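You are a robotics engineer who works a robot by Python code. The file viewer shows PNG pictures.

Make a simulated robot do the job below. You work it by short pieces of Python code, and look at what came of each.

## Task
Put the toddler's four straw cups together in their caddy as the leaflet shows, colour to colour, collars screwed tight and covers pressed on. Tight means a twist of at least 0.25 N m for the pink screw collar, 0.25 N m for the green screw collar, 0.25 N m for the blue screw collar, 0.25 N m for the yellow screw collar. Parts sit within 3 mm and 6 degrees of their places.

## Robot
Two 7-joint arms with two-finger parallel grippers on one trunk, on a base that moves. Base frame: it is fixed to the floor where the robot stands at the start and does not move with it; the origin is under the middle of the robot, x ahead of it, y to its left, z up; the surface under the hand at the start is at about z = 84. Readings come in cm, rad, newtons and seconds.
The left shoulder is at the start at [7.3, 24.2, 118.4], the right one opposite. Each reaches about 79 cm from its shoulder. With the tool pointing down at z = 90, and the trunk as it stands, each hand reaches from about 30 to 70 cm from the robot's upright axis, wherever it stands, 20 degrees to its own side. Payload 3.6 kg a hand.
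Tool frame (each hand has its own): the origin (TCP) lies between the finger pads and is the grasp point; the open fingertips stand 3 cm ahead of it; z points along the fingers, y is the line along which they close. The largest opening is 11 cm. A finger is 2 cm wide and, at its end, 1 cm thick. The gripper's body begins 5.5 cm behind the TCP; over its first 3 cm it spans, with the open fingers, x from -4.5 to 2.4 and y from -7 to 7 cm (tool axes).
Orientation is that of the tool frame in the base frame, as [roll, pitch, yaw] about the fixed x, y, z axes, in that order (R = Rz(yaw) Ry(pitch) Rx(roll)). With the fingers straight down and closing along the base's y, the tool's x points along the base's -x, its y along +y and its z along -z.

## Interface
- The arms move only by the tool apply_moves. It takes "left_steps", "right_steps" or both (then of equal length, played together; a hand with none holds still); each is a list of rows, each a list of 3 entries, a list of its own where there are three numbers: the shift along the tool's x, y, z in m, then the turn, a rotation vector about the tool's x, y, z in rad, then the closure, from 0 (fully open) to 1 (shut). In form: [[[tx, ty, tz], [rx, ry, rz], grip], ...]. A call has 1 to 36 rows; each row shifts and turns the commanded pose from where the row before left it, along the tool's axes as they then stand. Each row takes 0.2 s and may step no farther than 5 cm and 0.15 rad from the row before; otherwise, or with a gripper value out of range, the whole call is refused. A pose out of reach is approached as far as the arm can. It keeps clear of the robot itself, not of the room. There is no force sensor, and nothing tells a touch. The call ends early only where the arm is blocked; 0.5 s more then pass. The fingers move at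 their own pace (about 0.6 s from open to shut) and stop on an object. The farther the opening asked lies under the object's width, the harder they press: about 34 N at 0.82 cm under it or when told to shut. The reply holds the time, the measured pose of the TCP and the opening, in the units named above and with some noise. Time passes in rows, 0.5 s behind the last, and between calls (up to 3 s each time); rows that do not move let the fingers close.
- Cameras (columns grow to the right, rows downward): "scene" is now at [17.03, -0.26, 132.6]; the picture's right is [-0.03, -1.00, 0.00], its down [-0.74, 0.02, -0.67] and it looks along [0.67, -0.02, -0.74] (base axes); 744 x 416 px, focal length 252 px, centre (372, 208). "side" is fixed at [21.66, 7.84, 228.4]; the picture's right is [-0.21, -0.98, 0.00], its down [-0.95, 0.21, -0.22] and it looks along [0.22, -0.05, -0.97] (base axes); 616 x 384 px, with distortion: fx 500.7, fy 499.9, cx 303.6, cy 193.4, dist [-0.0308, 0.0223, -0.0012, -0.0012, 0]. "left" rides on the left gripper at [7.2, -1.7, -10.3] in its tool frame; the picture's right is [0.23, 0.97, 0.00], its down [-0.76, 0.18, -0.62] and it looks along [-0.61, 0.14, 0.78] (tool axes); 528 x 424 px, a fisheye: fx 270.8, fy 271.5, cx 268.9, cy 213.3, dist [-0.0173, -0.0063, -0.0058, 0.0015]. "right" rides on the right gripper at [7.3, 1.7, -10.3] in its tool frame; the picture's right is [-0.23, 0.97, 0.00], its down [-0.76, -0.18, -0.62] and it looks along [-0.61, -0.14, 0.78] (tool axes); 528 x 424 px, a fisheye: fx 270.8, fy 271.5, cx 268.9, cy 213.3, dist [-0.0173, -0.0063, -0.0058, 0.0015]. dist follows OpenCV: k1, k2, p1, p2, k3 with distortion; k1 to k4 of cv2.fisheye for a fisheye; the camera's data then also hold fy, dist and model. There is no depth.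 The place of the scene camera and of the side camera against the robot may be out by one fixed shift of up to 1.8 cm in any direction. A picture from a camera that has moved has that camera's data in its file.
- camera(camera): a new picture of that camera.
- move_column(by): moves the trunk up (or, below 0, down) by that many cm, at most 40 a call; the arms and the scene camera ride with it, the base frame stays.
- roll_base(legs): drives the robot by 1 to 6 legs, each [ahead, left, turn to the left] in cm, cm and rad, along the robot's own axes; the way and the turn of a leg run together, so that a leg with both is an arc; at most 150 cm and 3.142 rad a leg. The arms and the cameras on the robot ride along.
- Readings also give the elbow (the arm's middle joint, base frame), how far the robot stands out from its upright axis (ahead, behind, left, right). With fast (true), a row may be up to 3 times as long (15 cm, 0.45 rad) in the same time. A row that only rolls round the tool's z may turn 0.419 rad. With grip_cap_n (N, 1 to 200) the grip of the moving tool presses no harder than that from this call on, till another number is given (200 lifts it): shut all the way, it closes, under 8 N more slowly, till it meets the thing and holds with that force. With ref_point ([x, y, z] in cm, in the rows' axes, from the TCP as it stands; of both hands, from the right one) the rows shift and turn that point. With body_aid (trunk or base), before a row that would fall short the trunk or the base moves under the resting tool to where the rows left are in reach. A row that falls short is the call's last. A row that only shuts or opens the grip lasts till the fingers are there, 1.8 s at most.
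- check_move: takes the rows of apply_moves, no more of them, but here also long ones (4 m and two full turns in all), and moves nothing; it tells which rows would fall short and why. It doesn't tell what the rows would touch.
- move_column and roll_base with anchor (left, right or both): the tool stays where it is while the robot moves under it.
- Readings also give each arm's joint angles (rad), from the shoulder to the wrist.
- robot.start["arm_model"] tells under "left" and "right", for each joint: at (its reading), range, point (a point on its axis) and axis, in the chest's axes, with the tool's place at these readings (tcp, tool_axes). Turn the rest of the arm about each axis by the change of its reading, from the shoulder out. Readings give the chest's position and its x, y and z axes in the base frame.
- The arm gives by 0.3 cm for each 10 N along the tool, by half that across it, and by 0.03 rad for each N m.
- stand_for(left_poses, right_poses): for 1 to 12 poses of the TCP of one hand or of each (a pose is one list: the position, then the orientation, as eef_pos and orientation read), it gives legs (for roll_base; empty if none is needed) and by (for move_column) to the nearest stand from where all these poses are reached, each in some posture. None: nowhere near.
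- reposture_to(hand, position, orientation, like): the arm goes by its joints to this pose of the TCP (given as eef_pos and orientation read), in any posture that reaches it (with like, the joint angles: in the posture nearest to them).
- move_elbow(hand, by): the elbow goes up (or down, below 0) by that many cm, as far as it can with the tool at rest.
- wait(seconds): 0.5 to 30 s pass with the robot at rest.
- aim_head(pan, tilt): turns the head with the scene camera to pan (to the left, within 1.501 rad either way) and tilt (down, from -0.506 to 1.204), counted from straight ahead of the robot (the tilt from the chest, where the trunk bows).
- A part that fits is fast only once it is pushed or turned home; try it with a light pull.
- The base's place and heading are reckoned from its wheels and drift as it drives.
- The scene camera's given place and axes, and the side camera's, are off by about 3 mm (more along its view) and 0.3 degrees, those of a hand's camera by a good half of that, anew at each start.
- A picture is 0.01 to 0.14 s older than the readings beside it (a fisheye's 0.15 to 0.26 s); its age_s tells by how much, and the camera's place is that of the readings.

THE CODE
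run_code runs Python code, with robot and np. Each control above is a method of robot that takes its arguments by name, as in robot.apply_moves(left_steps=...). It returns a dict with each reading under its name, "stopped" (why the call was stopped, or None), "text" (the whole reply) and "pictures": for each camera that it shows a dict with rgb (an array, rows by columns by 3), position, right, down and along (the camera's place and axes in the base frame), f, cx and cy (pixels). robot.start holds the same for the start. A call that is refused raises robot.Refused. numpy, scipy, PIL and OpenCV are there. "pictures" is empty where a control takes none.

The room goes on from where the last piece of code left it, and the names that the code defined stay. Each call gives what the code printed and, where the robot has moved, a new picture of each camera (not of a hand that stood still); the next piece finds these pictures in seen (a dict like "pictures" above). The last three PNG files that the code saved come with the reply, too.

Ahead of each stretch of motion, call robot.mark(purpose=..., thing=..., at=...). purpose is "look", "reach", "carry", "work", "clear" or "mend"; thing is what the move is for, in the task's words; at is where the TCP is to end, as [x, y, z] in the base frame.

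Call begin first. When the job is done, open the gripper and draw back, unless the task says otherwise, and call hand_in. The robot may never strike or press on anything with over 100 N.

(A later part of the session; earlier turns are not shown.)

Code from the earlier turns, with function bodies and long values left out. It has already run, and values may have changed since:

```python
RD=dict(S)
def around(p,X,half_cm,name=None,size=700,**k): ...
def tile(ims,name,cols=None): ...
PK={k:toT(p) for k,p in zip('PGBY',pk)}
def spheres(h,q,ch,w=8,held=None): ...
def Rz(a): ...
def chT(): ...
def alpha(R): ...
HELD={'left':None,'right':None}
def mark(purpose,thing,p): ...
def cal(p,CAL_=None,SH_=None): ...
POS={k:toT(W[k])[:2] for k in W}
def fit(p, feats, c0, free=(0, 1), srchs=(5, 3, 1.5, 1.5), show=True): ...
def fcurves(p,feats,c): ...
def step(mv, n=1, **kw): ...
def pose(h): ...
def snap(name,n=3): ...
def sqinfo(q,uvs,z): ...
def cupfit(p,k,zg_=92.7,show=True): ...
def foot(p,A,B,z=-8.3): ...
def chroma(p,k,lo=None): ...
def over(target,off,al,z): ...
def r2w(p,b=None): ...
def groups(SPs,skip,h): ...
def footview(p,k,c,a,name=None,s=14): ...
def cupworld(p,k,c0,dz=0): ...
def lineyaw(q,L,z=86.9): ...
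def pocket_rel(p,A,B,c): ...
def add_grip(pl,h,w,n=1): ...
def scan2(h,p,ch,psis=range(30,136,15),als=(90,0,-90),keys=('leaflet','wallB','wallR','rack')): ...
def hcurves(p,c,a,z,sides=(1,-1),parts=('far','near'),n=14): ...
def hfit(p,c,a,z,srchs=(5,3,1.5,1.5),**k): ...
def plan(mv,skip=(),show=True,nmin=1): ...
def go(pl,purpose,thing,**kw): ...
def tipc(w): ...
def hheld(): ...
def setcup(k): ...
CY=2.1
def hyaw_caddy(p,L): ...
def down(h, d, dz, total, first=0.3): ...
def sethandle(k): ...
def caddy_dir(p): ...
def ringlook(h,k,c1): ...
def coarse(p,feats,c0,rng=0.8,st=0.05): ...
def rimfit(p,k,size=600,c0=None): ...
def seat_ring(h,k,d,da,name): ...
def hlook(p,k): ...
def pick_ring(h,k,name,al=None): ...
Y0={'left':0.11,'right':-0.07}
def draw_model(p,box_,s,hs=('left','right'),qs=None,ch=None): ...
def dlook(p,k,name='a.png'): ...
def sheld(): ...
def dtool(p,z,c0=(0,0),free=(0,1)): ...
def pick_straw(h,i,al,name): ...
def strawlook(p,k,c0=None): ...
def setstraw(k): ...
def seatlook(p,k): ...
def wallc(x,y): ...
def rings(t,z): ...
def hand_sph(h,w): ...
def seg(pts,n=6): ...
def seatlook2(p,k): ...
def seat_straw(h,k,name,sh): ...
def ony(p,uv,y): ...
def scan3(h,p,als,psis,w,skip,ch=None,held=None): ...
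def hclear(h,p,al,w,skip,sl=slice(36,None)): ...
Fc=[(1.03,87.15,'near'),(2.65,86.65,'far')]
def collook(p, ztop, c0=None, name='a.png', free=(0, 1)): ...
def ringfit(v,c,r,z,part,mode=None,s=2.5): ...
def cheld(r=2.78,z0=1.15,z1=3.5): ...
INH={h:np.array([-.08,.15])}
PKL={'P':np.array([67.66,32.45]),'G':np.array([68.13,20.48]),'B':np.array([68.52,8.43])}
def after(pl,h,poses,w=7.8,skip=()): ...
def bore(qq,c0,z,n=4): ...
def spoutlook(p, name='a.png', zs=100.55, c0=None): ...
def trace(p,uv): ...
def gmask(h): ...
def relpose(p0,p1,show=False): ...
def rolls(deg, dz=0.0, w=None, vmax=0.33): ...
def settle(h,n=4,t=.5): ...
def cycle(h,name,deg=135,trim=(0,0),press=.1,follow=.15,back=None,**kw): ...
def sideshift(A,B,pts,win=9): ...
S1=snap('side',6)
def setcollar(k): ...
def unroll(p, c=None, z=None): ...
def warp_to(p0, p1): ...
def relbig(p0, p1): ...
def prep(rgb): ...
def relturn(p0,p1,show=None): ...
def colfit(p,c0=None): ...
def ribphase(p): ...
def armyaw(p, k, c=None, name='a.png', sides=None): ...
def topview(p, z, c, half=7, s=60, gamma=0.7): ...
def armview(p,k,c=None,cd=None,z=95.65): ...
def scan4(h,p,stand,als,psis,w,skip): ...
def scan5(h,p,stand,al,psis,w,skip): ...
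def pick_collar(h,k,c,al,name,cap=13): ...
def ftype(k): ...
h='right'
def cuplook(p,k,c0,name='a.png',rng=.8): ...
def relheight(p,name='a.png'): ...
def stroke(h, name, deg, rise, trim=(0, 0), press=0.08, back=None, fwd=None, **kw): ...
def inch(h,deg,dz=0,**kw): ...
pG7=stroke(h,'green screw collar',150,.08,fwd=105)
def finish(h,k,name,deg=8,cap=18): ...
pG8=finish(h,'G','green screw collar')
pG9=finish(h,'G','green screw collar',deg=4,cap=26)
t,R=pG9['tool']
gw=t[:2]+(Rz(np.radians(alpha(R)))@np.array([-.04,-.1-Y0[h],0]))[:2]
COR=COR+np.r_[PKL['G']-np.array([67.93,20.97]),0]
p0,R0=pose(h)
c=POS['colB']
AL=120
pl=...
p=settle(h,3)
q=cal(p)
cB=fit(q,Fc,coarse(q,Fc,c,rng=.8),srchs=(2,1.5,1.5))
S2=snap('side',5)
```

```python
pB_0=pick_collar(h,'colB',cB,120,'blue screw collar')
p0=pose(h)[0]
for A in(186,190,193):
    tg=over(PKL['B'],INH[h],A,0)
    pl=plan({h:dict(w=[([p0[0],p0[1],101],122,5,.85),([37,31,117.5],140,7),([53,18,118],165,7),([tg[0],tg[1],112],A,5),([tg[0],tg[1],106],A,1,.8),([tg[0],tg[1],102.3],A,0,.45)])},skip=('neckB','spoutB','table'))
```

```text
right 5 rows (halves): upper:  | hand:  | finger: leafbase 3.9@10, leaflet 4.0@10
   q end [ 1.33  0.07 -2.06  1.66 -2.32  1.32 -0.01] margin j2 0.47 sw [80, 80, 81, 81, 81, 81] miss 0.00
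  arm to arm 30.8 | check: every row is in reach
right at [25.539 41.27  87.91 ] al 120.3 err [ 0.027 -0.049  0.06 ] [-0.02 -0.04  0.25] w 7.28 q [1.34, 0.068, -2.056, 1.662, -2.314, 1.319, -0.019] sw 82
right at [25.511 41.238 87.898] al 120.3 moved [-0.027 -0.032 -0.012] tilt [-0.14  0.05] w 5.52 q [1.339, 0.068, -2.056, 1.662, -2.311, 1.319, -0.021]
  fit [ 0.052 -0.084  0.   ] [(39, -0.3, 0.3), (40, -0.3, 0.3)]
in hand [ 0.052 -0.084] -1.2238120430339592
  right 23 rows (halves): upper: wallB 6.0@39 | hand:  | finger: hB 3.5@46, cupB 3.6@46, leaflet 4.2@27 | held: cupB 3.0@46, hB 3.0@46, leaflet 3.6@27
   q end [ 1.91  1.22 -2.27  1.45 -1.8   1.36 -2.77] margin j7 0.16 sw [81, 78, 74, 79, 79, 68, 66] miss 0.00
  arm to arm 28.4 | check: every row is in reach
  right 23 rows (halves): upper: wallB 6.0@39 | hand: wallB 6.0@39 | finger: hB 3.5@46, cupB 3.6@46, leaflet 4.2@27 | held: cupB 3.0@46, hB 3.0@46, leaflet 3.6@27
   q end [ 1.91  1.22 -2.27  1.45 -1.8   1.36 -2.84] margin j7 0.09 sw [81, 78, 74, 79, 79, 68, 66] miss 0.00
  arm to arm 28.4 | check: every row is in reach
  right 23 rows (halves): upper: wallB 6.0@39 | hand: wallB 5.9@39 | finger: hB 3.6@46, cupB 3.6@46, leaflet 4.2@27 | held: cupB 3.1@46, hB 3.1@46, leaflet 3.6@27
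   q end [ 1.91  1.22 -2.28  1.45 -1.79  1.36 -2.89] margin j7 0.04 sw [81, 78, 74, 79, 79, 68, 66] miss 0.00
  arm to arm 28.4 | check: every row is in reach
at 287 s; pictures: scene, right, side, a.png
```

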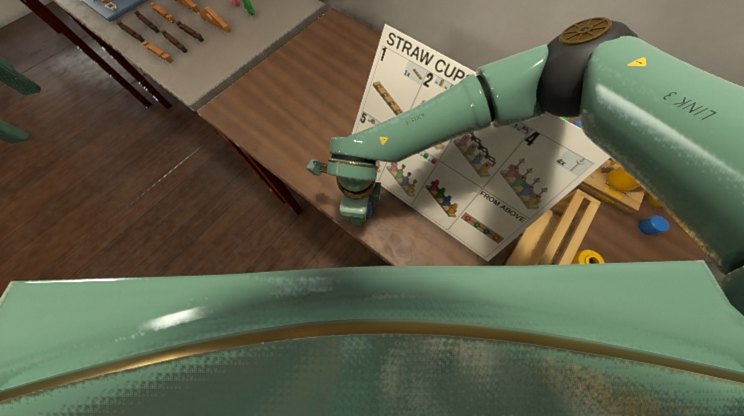

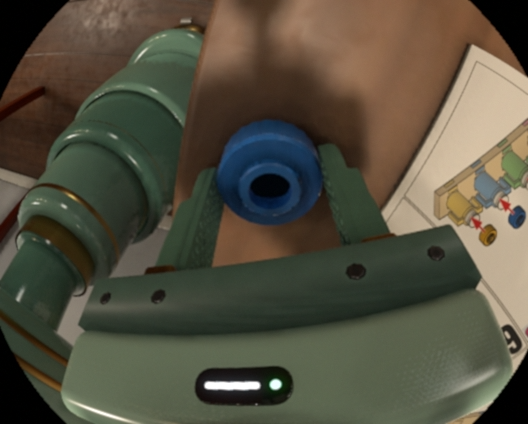

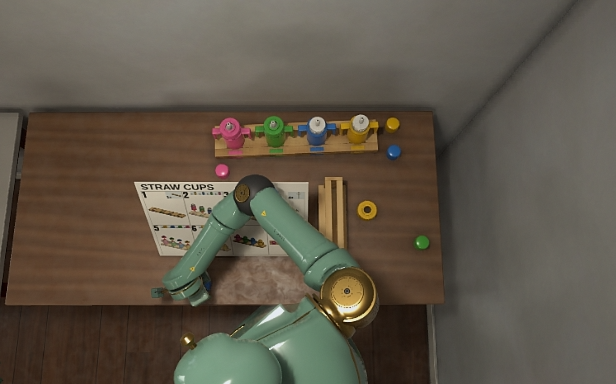

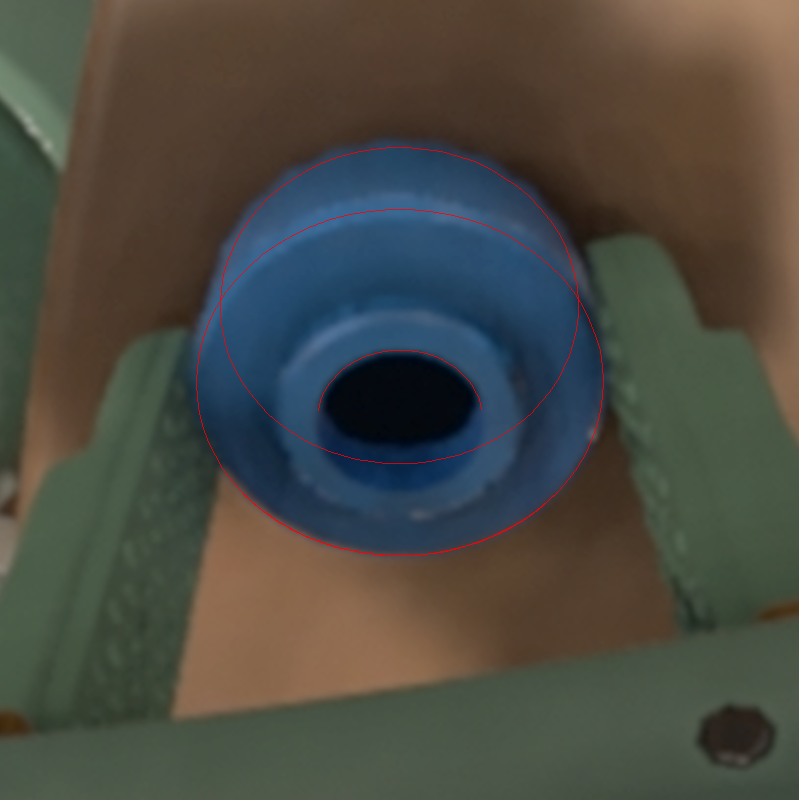

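```python
A=193; tg=over(PKL['B'],INH[h],A,0)
pl=plan({h:dict(w=[([p0[0],p0[1],101],122,5,.85),([37,31,117.5],140,7),([53,18,118],163,7),([tg[0],tg[1],112],A-5,5),([tg[0],tg[1],106],A,1,.8),([tg[0],tg[1],101.85],A,0,.45)])},skip=('neckB','spoutB','table'))
after(pl,h,seg([[tg[0],tg[1],102,A],[tg[0],tg[1],99.5,A],[tg[0],tg[1],99.5,51]],12),6.6,('neckB','spoutB','cupB'))
r=go(pl,'carry','blue screw collar')
p=settle(h); t=p['tool'][0]; cu=(np.r_[PKL['B'],0]-t)@Rz(np.radians(alpha(p['tool'][1]))); print('cup expected',cu[:2],'z',t[2])
pB_1=p; cc,sp,nk=cuplook(p,'B',cu[:2],rng=.5)
```

```text
right 24 rows (halves): upper: wallB 6.0@41 | hand: wallB 5.9@43 | finger: hB 3.1@48, cupB 3.1@48, leaflet 4.2@28 | held: cupB 2.6@48, hB 2.6@48, leaflet 3.6@28
   q end [ 1.9   1.21 -2.27  1.45 -1.79  1.34 -2.89] margin j7 0.08 sw [81, 78, 74, 78, 80, 69, 66] miss 0.00
  arm to arm 28.4 | check: every row is in reach
  then [ 1.76  1.21 -2.16  1.42 -1.81  1.31 -0.4 ] margin j7 0.12 sw 67 upper:  | hand: wallB 2.6@24 | finger: hB 0.7@13, hY 2.2@12, hG 2.7@12 | held: hB 0.2@24, hY 3.6@14, hG 4.0@14
right at [ 68.691   8.326 101.752] al -167.1 err [ 0.102 -0.035 -0.098] [ 0.02 -0.03 -0.09] w 5.52 q [1.836, 1.227, -2.183, 1.443, -1.831, 1.377, -2.892] sw 69
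cup expected [ 0.125 -0.128] z 101.79107527174718
  fit [ 0.054 -0.079  0.   ] [(40, -0.4, 0.4), (40, -0.3, 0.3)]
  fit [ 0.149 -0.23   0.   ] [(37, 0.0, 0.1)]
collar [ 0.054 -0.079] spout [-0.145 -0.628] neck [ 0.175 -0.228] [ 0.149 -0.23 ] world [68.449  8.516]
at 293 s; pictures: scene, right, side, a.png
```

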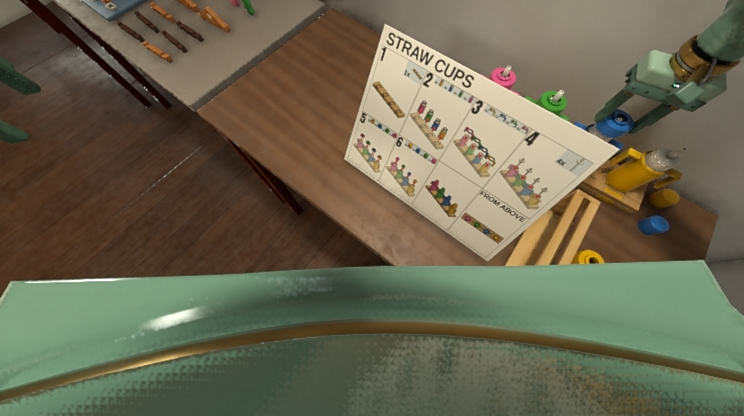

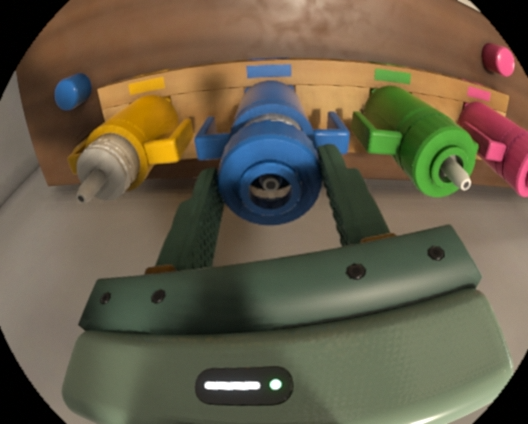

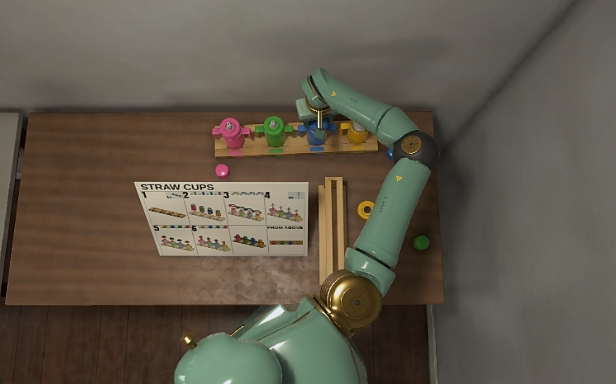

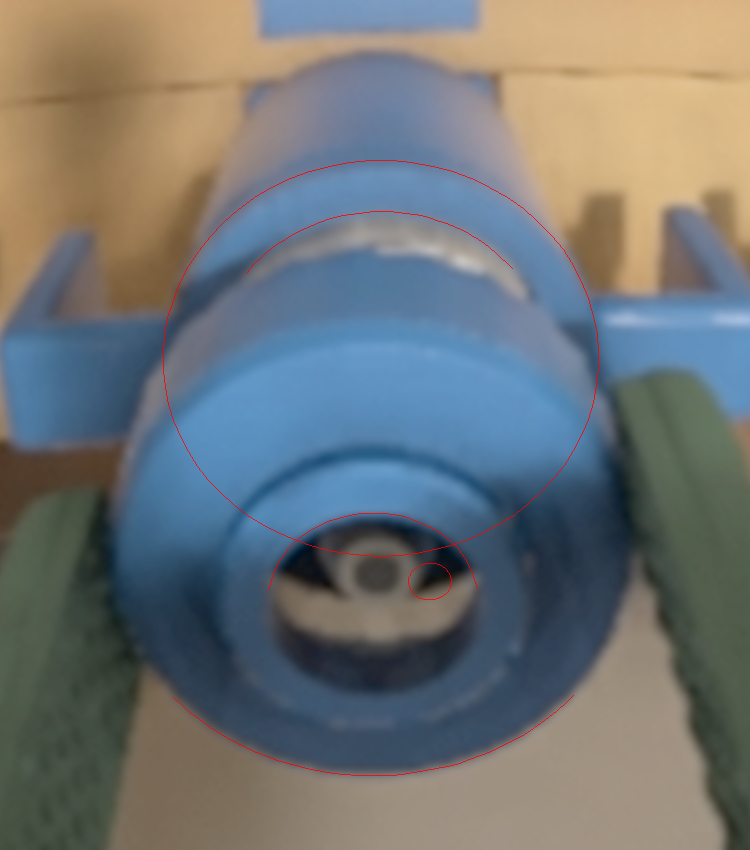

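```python
mark('carry','blue screw collar',[68.6,8.4,100]); r=down(h,[.03,-.06],.6,1.95); p=settle(h); pB_2=p; relheight(p); relturn(pB_1,pB_2); S0=snap('side',5)
```

```text
right at [ 68.534   8.379 100.061] al -167.1 moved [-0.137  0.046 -1.73 ] tilt [-0.03 -0.25] w 5.52 q [1.785, 1.211, -2.176, 1.426, -1.815, 1.325, -2.871]
  z 100.05 collar [ 0.05 -0.08] spout [-0.01 -0.02] spout over the shoulder 1.81
  turned -0.06 +-0.01 shift [-0.11  0.08 -1.65] n 77 res 0.06
at 294 s; pictures: scene, right, side, a.png
```

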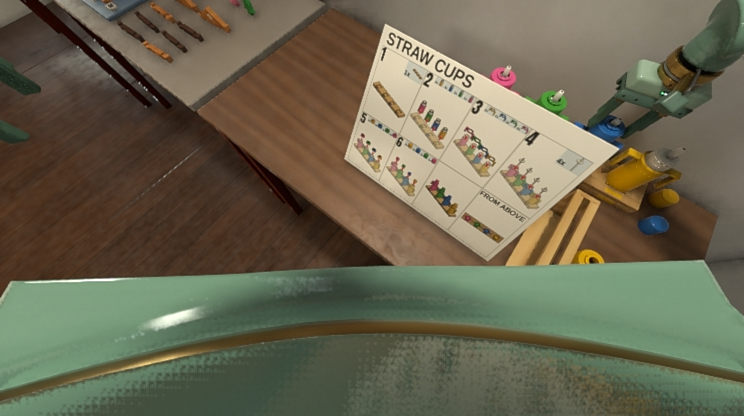

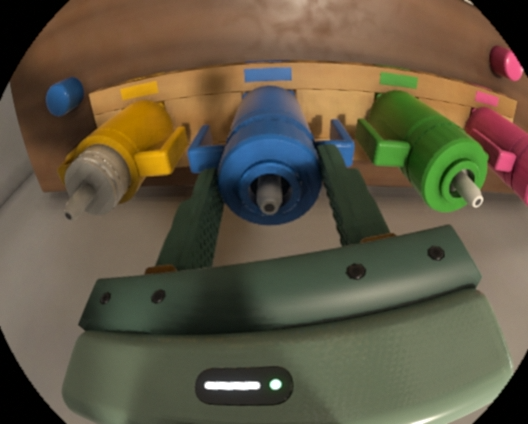

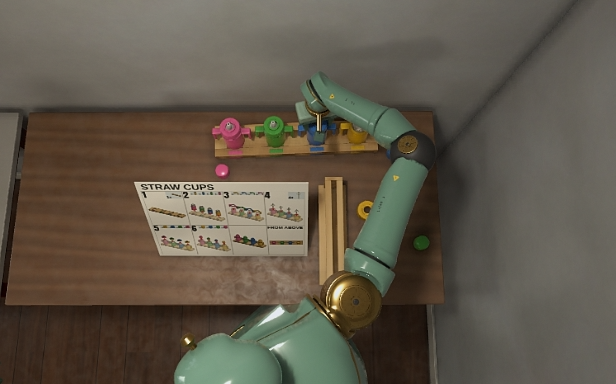

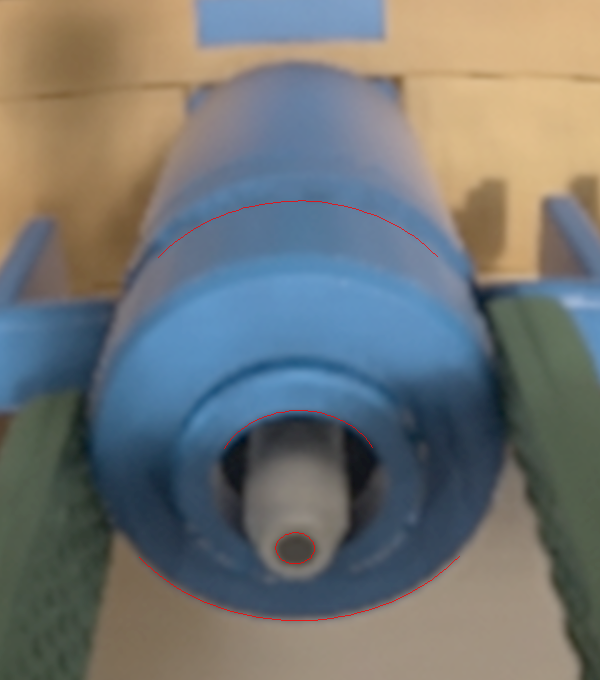

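```python
CP2=[(231,127),(216,156),(274,126),(215,132)]
mark('work','blue screw collar',pose(h)[0])
r=step({h:rolls(141,.08)}); p=settle(h); pB_3=p; h1=relheight(p)
print(groups([spheres(h,RD[h+'_joint angles'],chT(),5.5,HELD[h])],('neckB','spoutB','cupB'),h))
assert p['tool'][0][2]<100.1
pB_4=stroke(h,'blue screw collar',141,.17); relturn(pB_3,pB_4)
pB_5=stroke(h,'blue screw collar',141,.08); relturn(pB_4,pB_5)
```

```text
right at [ 68.62    8.484 100.019] al 52.0 moved [ 0.09   0.092 -0.035] tilt [ 0.25 -0.09] w 5.52 q [1.726, 1.227, -2.084, 1.426, -1.854, 1.36, -0.428]
  z 100.02 collar [ 0.05 -0.07] spout [-0.17 -0.05] spout over the shoulder 2.03
upper: wallB 6.0@1 | hand: wallB 2.7@1 | finger: hB 1.6@1, hY 3.9@1, hG 4.2@1 | held: hB 0.8@1, hY 3.8@1, hG 4.1@1
right at [68.541  8.413 99.762] al 51.9 moved [-0.065 -0.075 -0.26 ] tilt [ 0.15 -0.18] w 5.43 q [1.71, 1.23, -2.068, 1.429, -1.864, 1.36, -0.421]
  z 99.76 collar [ 0.03 -0.04] spout [-0.17 -0.02] spout over the shoulder 2.26
  caddy [0.01 0.01 0.02 0.01]
  turned -0.15 +-0.03 shift [-0.05 -0.04 -0.24] n 113 res 0.11
right at [68.571  8.461 99.569] al 51.7 moved [ 0.035  0.069 -0.189] tilt [ 0.1  -0.22] w 5.47 q [1.681, 1.227, -2.044, 1.422, -1.871, 1.356, -0.415]
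  z 99.57 collar [-0.02 -0.02] spout [-0.14 -0.02] spout over the shoulder 2.35
  caddy [0.01 0.01 0.02 0.01]
  turned -0.14 +-0.02 shift [-0.01  0.05 -0.16] n 127 res 0.10
at 310 s; pictures: scene, right, side, a.png
```

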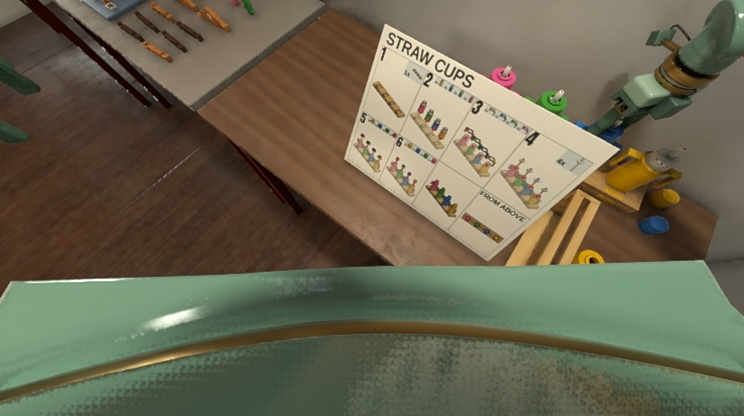

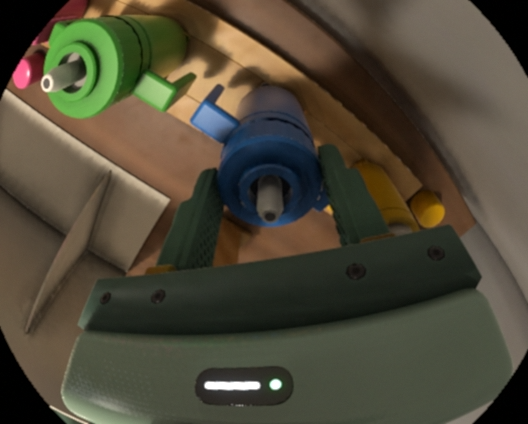

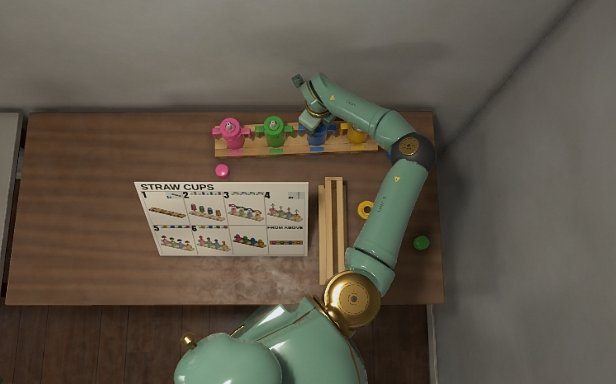

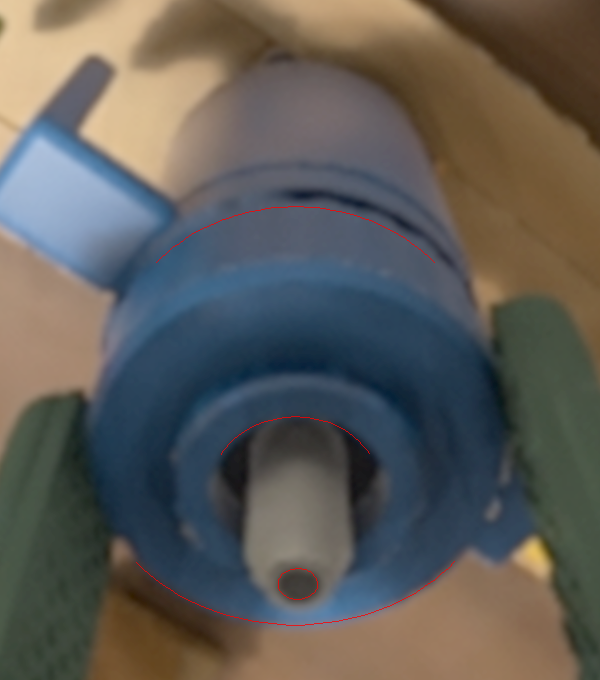

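```python
pB_6=stroke(h,'blue screw collar',141,.08,fwd=120); T=[pB_6]; ribphase(pB_6)
ph,cm,lag=inch(h,10,.05,grip_cap_n=25); LG=lag; relheight(T[-1])
```

```text
right at [68.619  8.417 99.379] al 72.9 moved [ 0.046 -0.037 -0.187] tilt [-0.03  0.09] w 5.54 q [1.696, 1.216, -2.077, 1.41, -1.845, 1.342, -0.791]
  z 99.39 collar [-0.05 -0.06] spout [-0.11 -0.  ] spout over the shoulder 2.47
  caddy [0.01 0.01 0.02 0.  ]
  collar [-0.05 -0.06] ribs: wall -7.2 (78) edge -4.9 (112) w 5.54
right at [68.5    8.405 99.458] al 63.8 moved [-0.106  0.     0.067] tilt [ 0.05 -0.35] w 5.48 q [1.689, 1.225, -2.063, 1.422, -1.862, 1.34, -0.621]
  turned -9.23 +-0.05 shift [-0.1   0.03  0.21] n 67 res 0.18
  collar [-0.04 -0.05] ribs: wall -7.2 (53) edge -5.4 (119) w 5.48
  lag +0.77 caddy [0.01 0.01 0.02 0.01]
  z 99.46 collar [-0.04 -0.05] spout [-0.22  0.03] spout over the shoulder 2.54
at 318 s; pictures: scene, right, side, a.png
```

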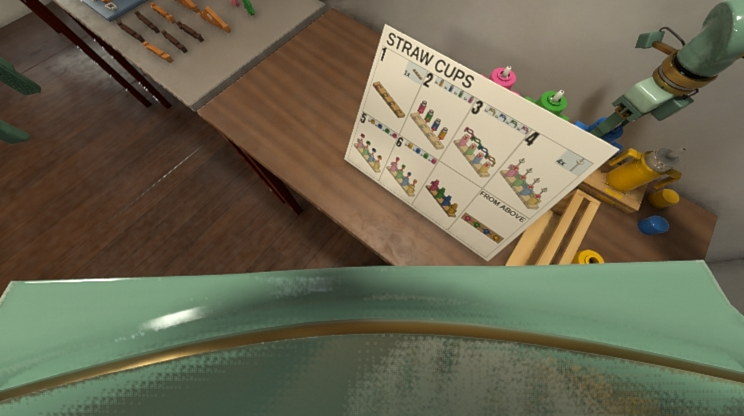

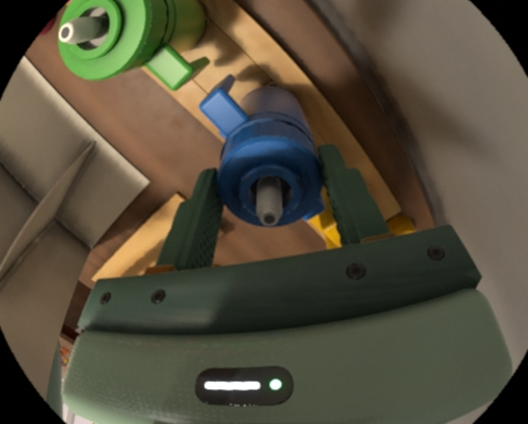

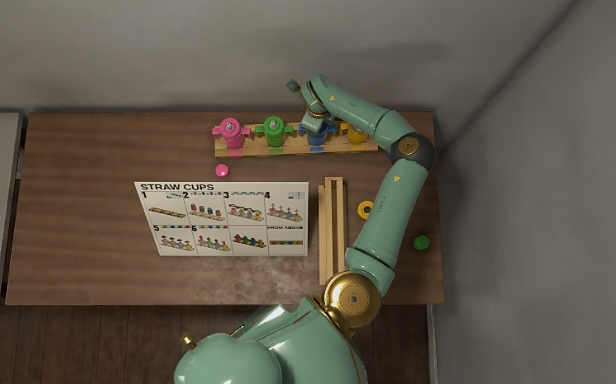

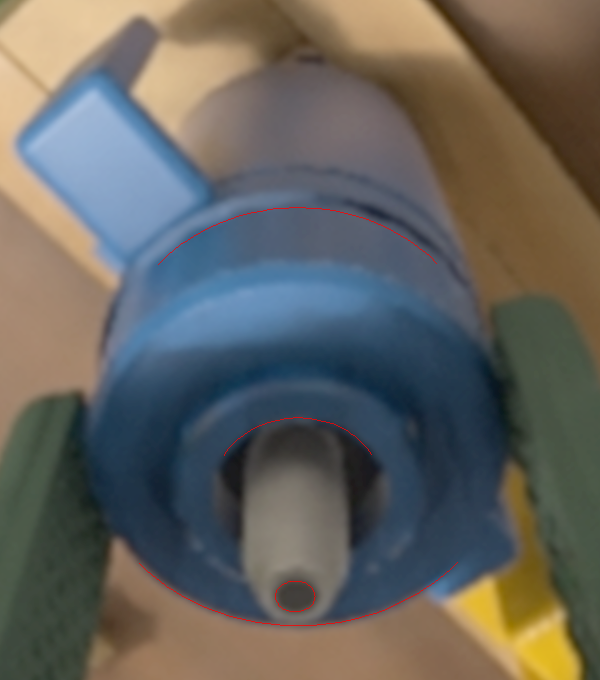

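```python
pB_7=finish(h,'B','blue screw collar',deg=8,cap=25)
```

```text
right at [68.521  8.424 99.429] al 56.0 moved [ 0.044  0.01  -0.031] tilt [ 0.1  -0.16] w 5.5 q [1.679, 1.223, -2.051, 1.421, -1.864, 1.346, -0.487]
  turned -7.80 +-0.05 shift [ 0.03  0.01 -0.02] n 93 res 0.14
  collar [-0.01 -0.06] ribs: wall 1.4 (53) edge 2.2 (50) w 5.49
  lag +0.20 caddy [0.01 0.01 0.02 0.01]
right at [68.551  8.451 99.219] al 55.0 moved [ 0.017  0.016 -0.207] tilt [-0.   -0.17] w 6.89 q [1.674, 1.222, -2.051, 1.419, -1.864, 1.342, -0.466]
  turned -0.74 +-0.03 shift [-0.   -0.02 -0.15] n 106 res 0.13
spring-back Nm 0.43
  z 99.22 collar [ 0.   -0.15] spout [ 0.12 -0.05] spout over the shoulder 2.43
at 320 s; pictures: scene, right, side, a.png
```

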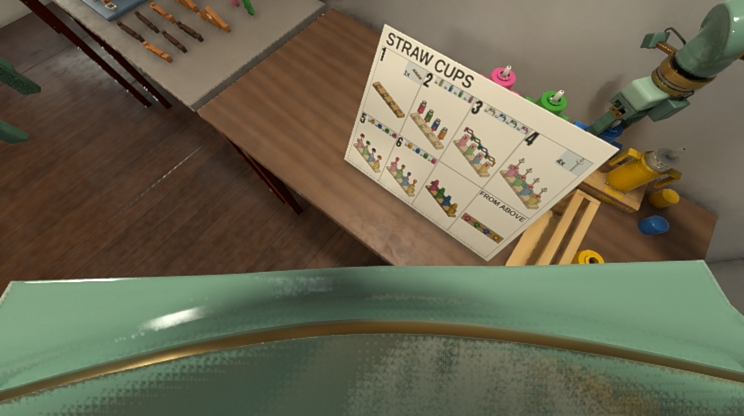

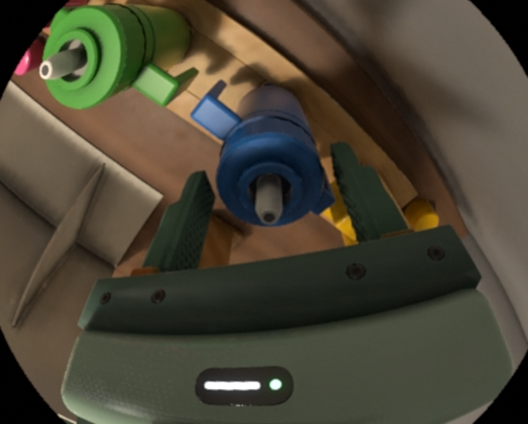

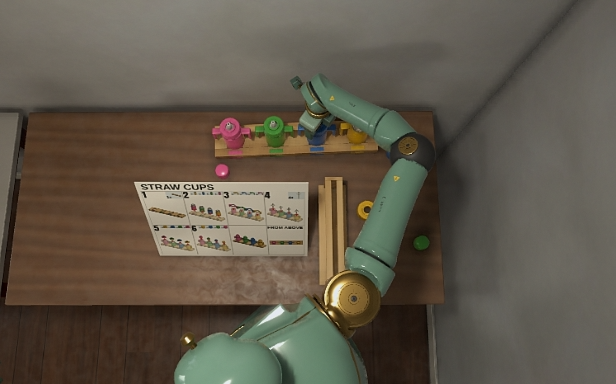

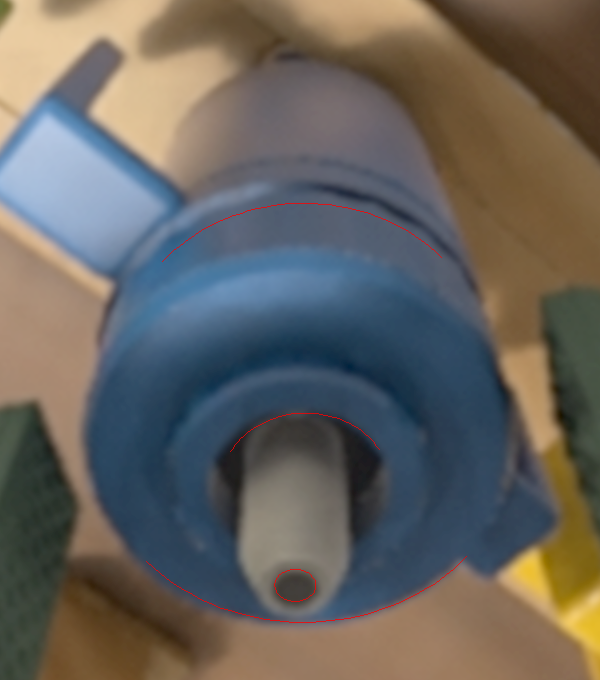

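```python
def cdir(p):
    return (CY+90-alpha(p['tool'][1])+90)%180-90
ims=[armview(x,k,cd=cdir(x)) for x,k in((pG7,'G'),(pG9,'G'),(pB_6,'B'),(pB_7,'B'))]; tile(ims,'a.png',4)
p0,R0=pose(h); c=POS['colY']; AL=100
pl=plan({h:dict(w=[([p0[0],p0[1],107],57,3,.9),([c[0]+3,c[1]+1,106],AL-10,5),([c[0],c[1],100],AL,2),([c[0],c[1],93.5],AL,0,.7)],g=7.3,at=.2)})
for A in(178,183): after(pl,h,seg([list(c)+[93.5,AL],list(c)+[87.8,AL],list(c)+[102,AL+10],[69,-3.6,108,A-5],[69,-3.6,100,A]]),7.3,('colY','neckY','hY'))
```

```text
right 14 rows (halves): upper:  | hand: wallB 3.1@2, spoutB 4.4@1 | finger: neckB 0.6@3, cupB 1.3@1, hB 1.8@1
   q end [ 1.92  2.07 -2.44  2.18 -2.46  1.39 -1.17] margin j3 0.12 sw [70, 74, 82, 89, 89, 81, 78, 77] miss 0.00
  arm to arm 39.1 | check: every row is in reach
  then [ 1.34  1.47 -1.64  1.38 -1.94  1.44 -2.92] margin j3 0.03 sw 74 upper: wallB 5.6@18, rack 5.7@6 | hand: rack 3.1@6, spoutY 4.7@24, wallB 5.7@18 | finger: table 0.6@6, cupY 1.5@24, hB 2.6@24
  then [-7.41  1.71  7.    1.38 -1.79  1.32 -2.98] margin j1 -6.29 sw 66 upper: wallB 5.6@23, rack 5.7@6 | hand: rack 3.1@6, spoutY 4.7@24, wallB 5.8@24 | finger: table 0.6@6, cupY 1.6@24, hB 2.6@24
at 320 s; pictures: scene, side, a.png
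```

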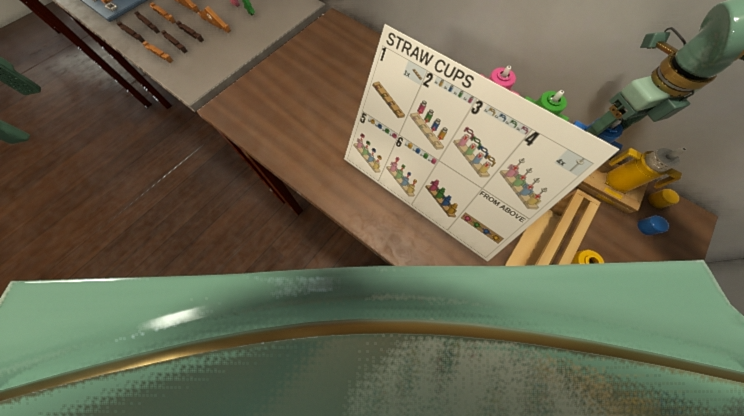

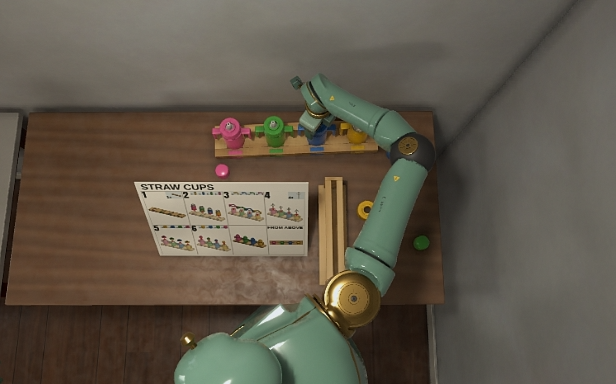

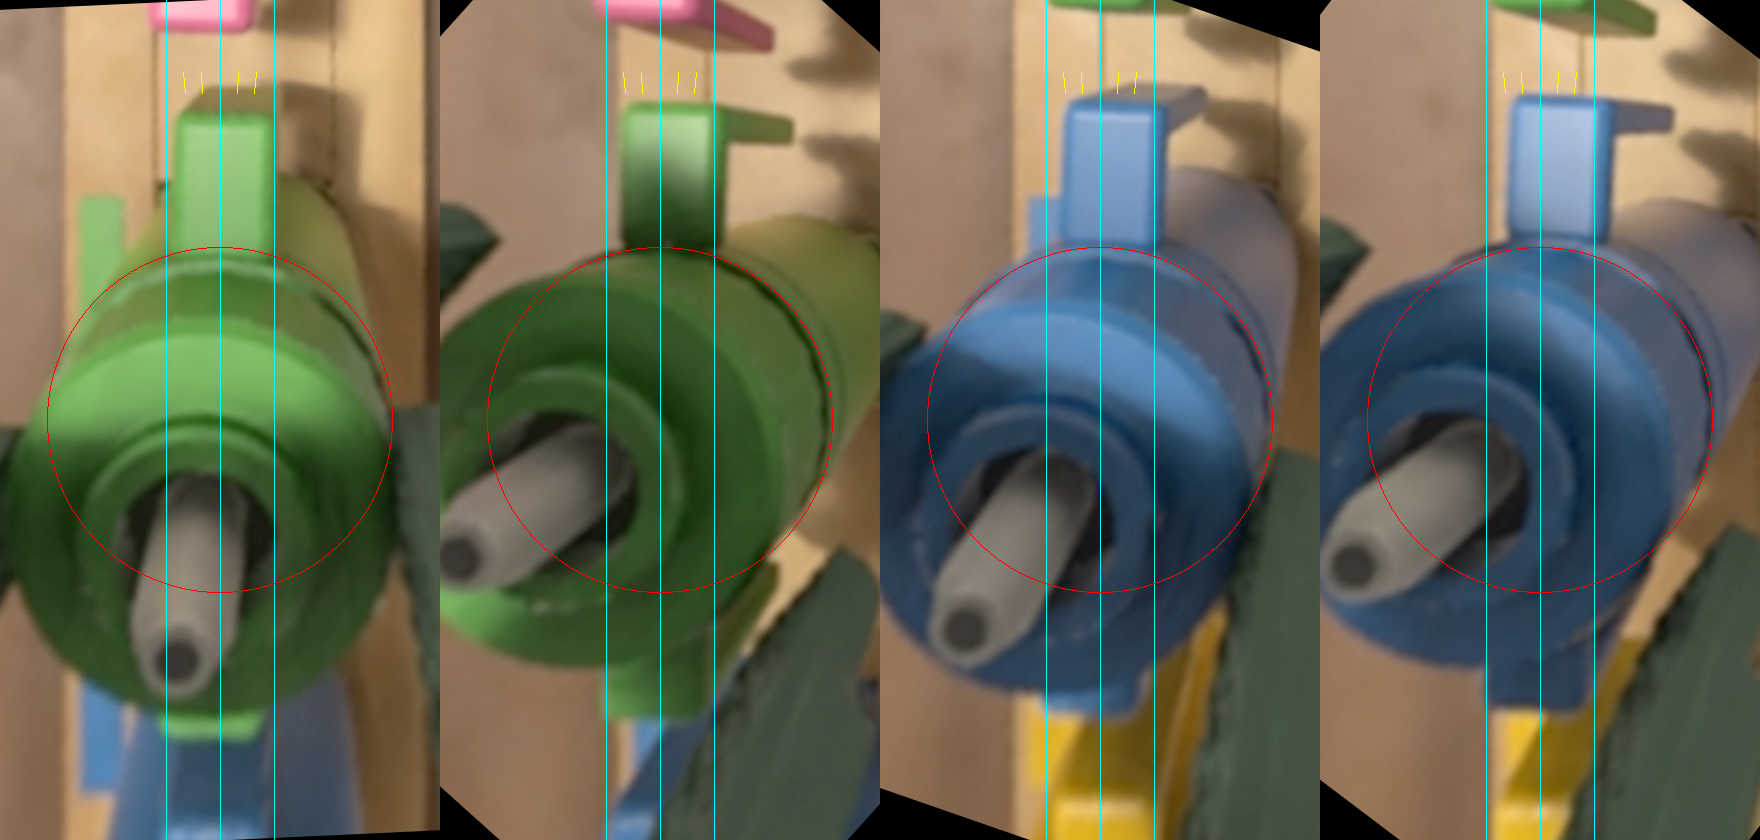

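```python
rows=pl[h]['rows']+[[[0,0,.019],[0,0,0],pl[h]['g']]]*3
print(robot.check_move(right_steps=rows)['text'])
r=go(pl,'reach','yellow screw collar')
p=settle(h,3); q=cal(p); cY=fit(q,Fc,coarse(q,Fc,c,rng=.8),srchs=(2,1.5,1.5))
around(q,cY+[0,0,86],4.5,'a.png',size=600,curves=fcurves(q,Fc,cY),grid=False)
```

```text
every row is in reach
right at [46.45  -5.865 93.537] al 99.8 err [-0.155 -0.073  0.037] [-0.04  0.16 -0.16] w 7.28 q [1.689, 1.976, -2.307, 2.192, -2.372, 1.232, -1.035] sw 68
  fit [46.662 -5.892  0.   ] [(40, 0.2, 0.2), (40, 0.3, 0.3)]
at 324 s; pictures: scene, right, side, a.png
```

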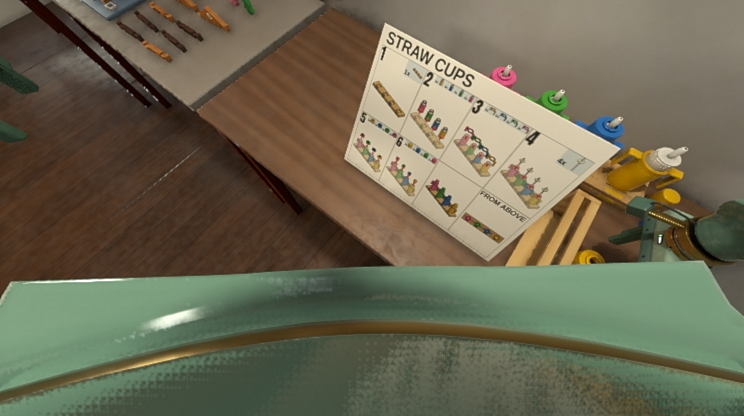

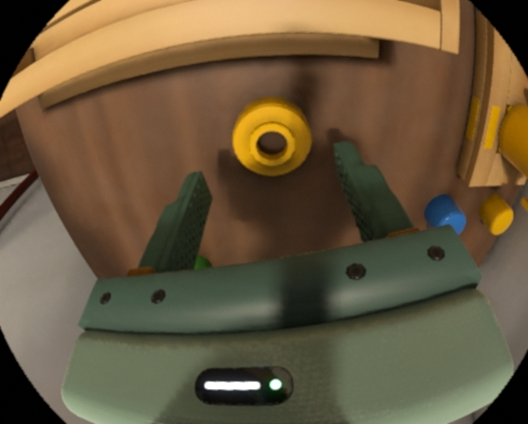

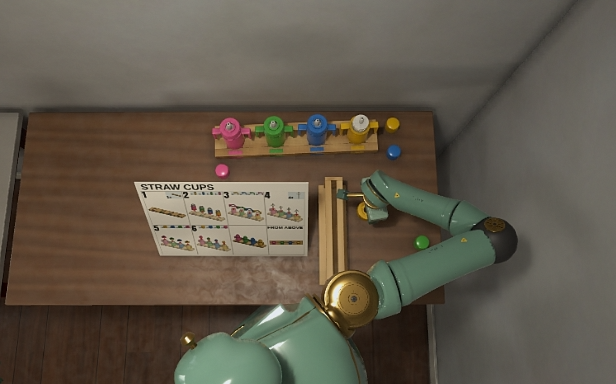

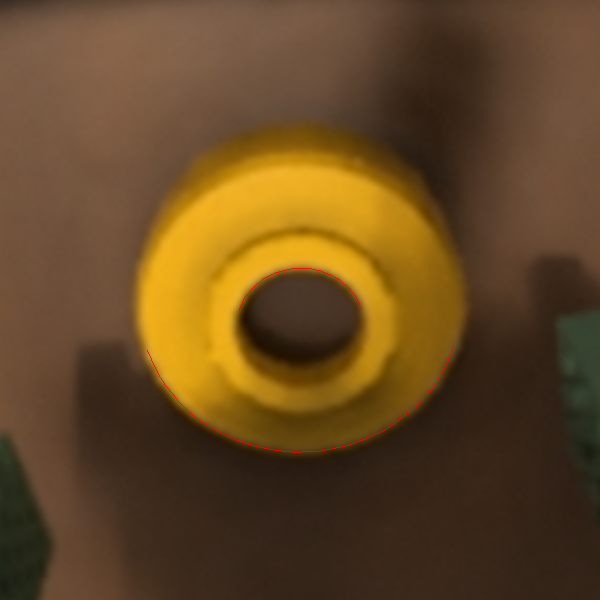

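```python
print(groups([spheres(h,RD[h+'_joint angles'],chT(),7.3)],(),h))
pY0=pick_collar(h,'colY',cY,100,'yellow screw collar')
p0=pose(h)[0]
for A in(178,182,186):
    tg=over(PKL['Y'],INH[h],A,0)
    pl=plan({h:dict(w=[([p0[0],p0[1],99],102,4,.85),([56,-5,107],135,5),([tg[0],tg[1],108],A-4,2.5),([tg[0],tg[1],105],A,1,.8),([tg[0],tg[1],101.85],A,0,.45)])},skip=('neckY','spoutY','table'))
```

```text
upper:  | hand:  | finger: colY 3.8@1, rack 5.3@1
  right 5 rows (halves): upper: rack 5.8@10 | hand: rack 3.1@10 | finger: rack 5.4@1
   q end [ 1.69  1.79 -2.54  2.05 -2.36  0.93 -0.81] margin j3 0.03 sw [67, 65, 61, 57, 54, 54] miss 0.00
  arm to arm 39.1 | check: every row is in reach
right at [46.645 -5.869 87.81 ] al 99.9 err [ 0.051  0.035 -0.04 ] [-0.05  0.11 -0.14] w 7.28 q [1.545, 1.73, -2.442, 2.035, -2.346, 0.867, -0.73] sw 50
right at [46.668 -5.853 87.85 ] al 100.3 moved [0.023 0.016 0.04 ] tilt [-0.1   0.16] w 5.51 q [1.541, 1.73, -2.438, 2.035, -2.344, 0.869, -0.74]
  fit [-0.021 -0.063  0.   ] [(39, -0.0, 0.1), (40, -0.0, 0.1)]
in hand [-0.021 -0.063] -1.1999400769343538
  right 17 rows (halves): upper: wallB 5.7@29 | hand: rack 3.6@1, wallB 5.9@29 | finger: hY 3.1@34, cupY 3.1@34, hB 4.5@34 | held: cupY 2.6@34, hY 2.6@34, rack 4.7@7
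   q end [ 1.31  1.49 -1.56  1.4  -1.98  1.51 -2.94] margin j7 0.03 sw [52, 67, 77, 81, 84, 77, 77] miss 0.00
  arm to arm 39.1 | check: every row is in reach
  right 18 rows (halves): upper: wallB 5.7@32 | hand: rack 3.6@1, wallB 5.9@32 | finger: hY 3.2@36, cupY 3.2@36, hB 4.6@36 | held: cupY 2.7@36, hY 2.7@36, rack 4.7@7
   q end [-3.95  1.41  3.54  1.41 -1.74  1.32 -2.96] margin j1 -2.80 sw [52, 67, 76, 80, 83, 68, 64] miss 0.15
  arm to arm 39.1 | check: every row is in reach
  right 18 rows (halves): upper: wallB 5.7@33 | hand: rack 3.6@1, wallB 5.8@33 | finger: hY 3.1@36, cupY 3.1@36, hB 4.5@36 | held: cupY 2.6@36, hY 2.6@36, rack 4.7@7
   q end [-4.36  1.47  4.04  1.4  -1.88  1.43 -3.06] margin j1 -3.22 sw [52, 68, 77, 80, 83, 74, 71] miss 0.25
  arm to arm 39.1 | check: right hand would fall short: row 15 (row 15: joint 7 at its end (1 is at the shoulder); short by 0.8 cm and 0.035 rad; another posture of the arm reaches the last pose; with body_aid the robot looks for a place from which the rows are in reach)
at 327 s; pictures: scene, right, side, a.png
```

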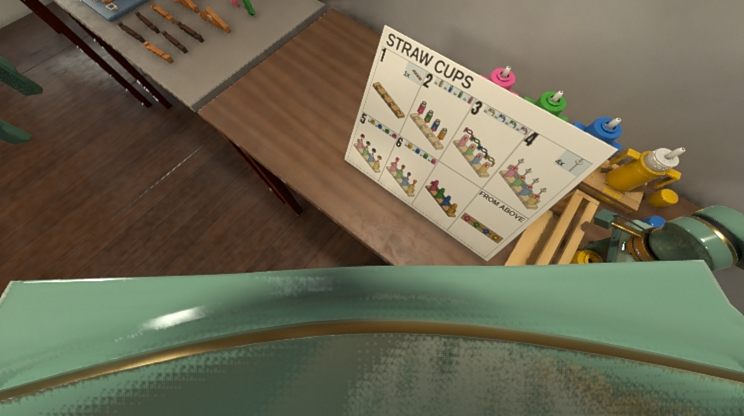

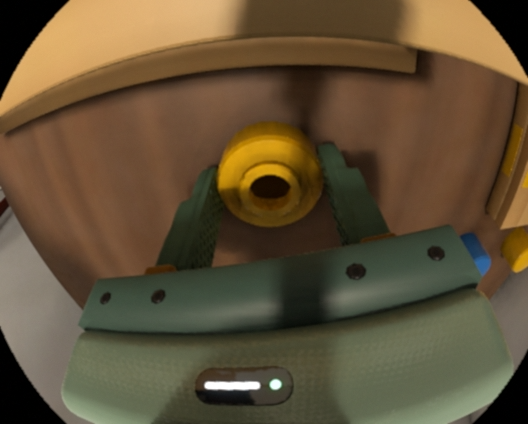

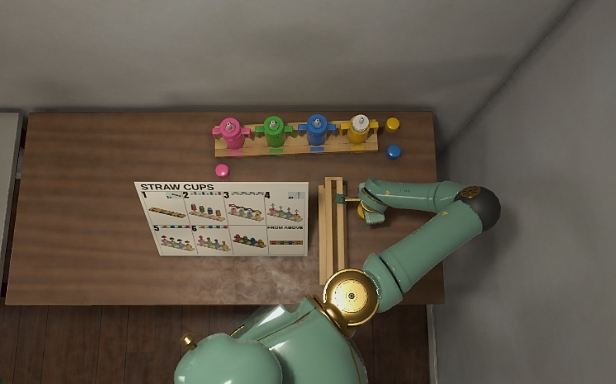

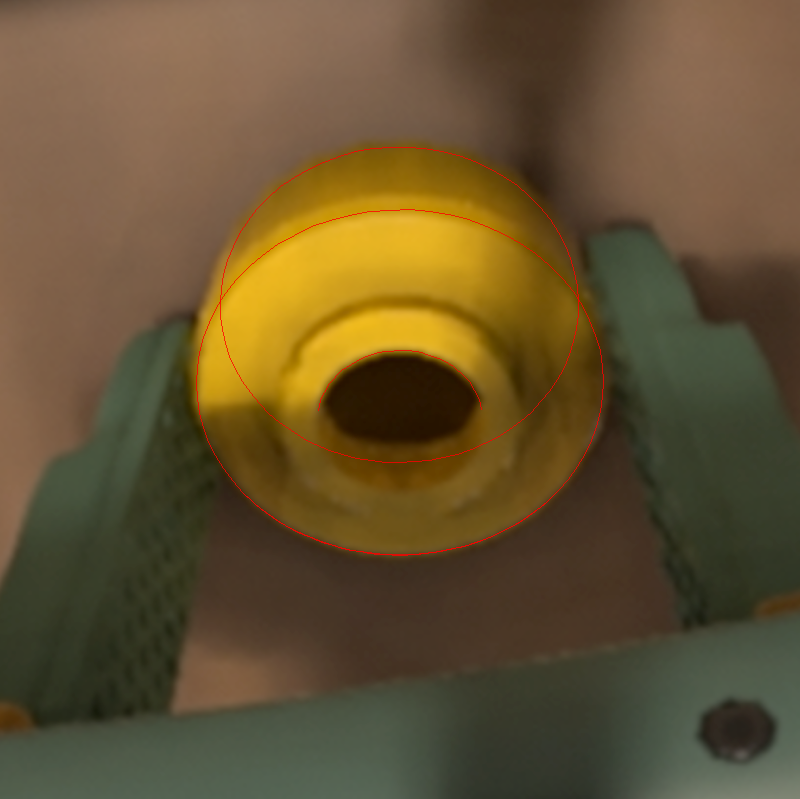

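```python
A=175; tg=over(PKL['Y'],INH[h],A,0)
pl=plan({h:dict(w=[([p0[0],p0[1],99],102,4,.85),([56,-5,107],135,5),([tg[0],tg[1],108],A-4,2.5),([tg[0],tg[1],105],A,1,.8),([tg[0],tg[1],101.9],A,0,.45)])},skip=('neckY','spoutY','table'))
after(pl,h,seg([[tg[0],tg[1],102,A],[tg[0],tg[1],99.5,A],[tg[0],tg[1],99.5,58]],12),6.6,('neckY','spoutY','cupY'))
r=go(pl,'carry','yellow screw collar')
p=settle(h); t=p['tool'][0]; cu=(np.r_[PKL['Y'],0]-t)@Rz(np.radians(alpha(p['tool'][1]))); print('cup expected',cu[:2],'z',t[2])
pY1=p; cc,sp,nk=cuplook(p,'Y',cu[:2],rng=.6)
```

```text
right 17 rows (halves): upper: wallB 5.7@29 | hand: rack 3.6@1, wallB 5.8@29 | finger: hY 3.1@34, cupY 3.2@34, hB 4.5@34 | held: cupY 2.6@34, hY 2.6@34, rack 4.7@7
   q end [ 1.31  1.49 -1.56  1.4  -1.98  1.51 -2.89] margin j7 0.08 sw [52, 67, 76, 81, 84, 77, 77] miss 0.00
  arm to arm 39.1 | check: every row is in reach
  then [ 1.23  1.46 -1.54  1.37 -1.95  1.43 -0.82] margin j7 0.11 sw 75 upper: wallB 5.7@24 | hand: wallB 2.9@24 | finger: hY 0.8@13, hB 2.7@12, neckB 4.5@12 | held: hY 0.2@15, hB 4.0@18
right at [ 68.996  -3.769 101.93 ] al 174.7 err [ 0.062 -0.138  0.03 ] [ 0.08 -0.08 -0.29] w 5.52 q [1.105, 1.496, -1.323, 1.405, -2.011, 1.534, -2.899] sw 79
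cup expected [ 0.074 -0.17 ] z 101.88998159441502
  fit [-0.006 -0.072  0.   ] [(40, -0.2, 0.3), (40, -0.2, 0.2)]
  fit [ 0.113 -0.391  0.   ] [(39, 0.0, 0.1)]
collar [-0.006 -0.072] spout [-0.136 -0.27 ] neck [ 0.124 -0.37 ] [ 0.113 -0.391] world [68.929 -3.366]
at 331 s; pictures: scene, right, side, a.png
```

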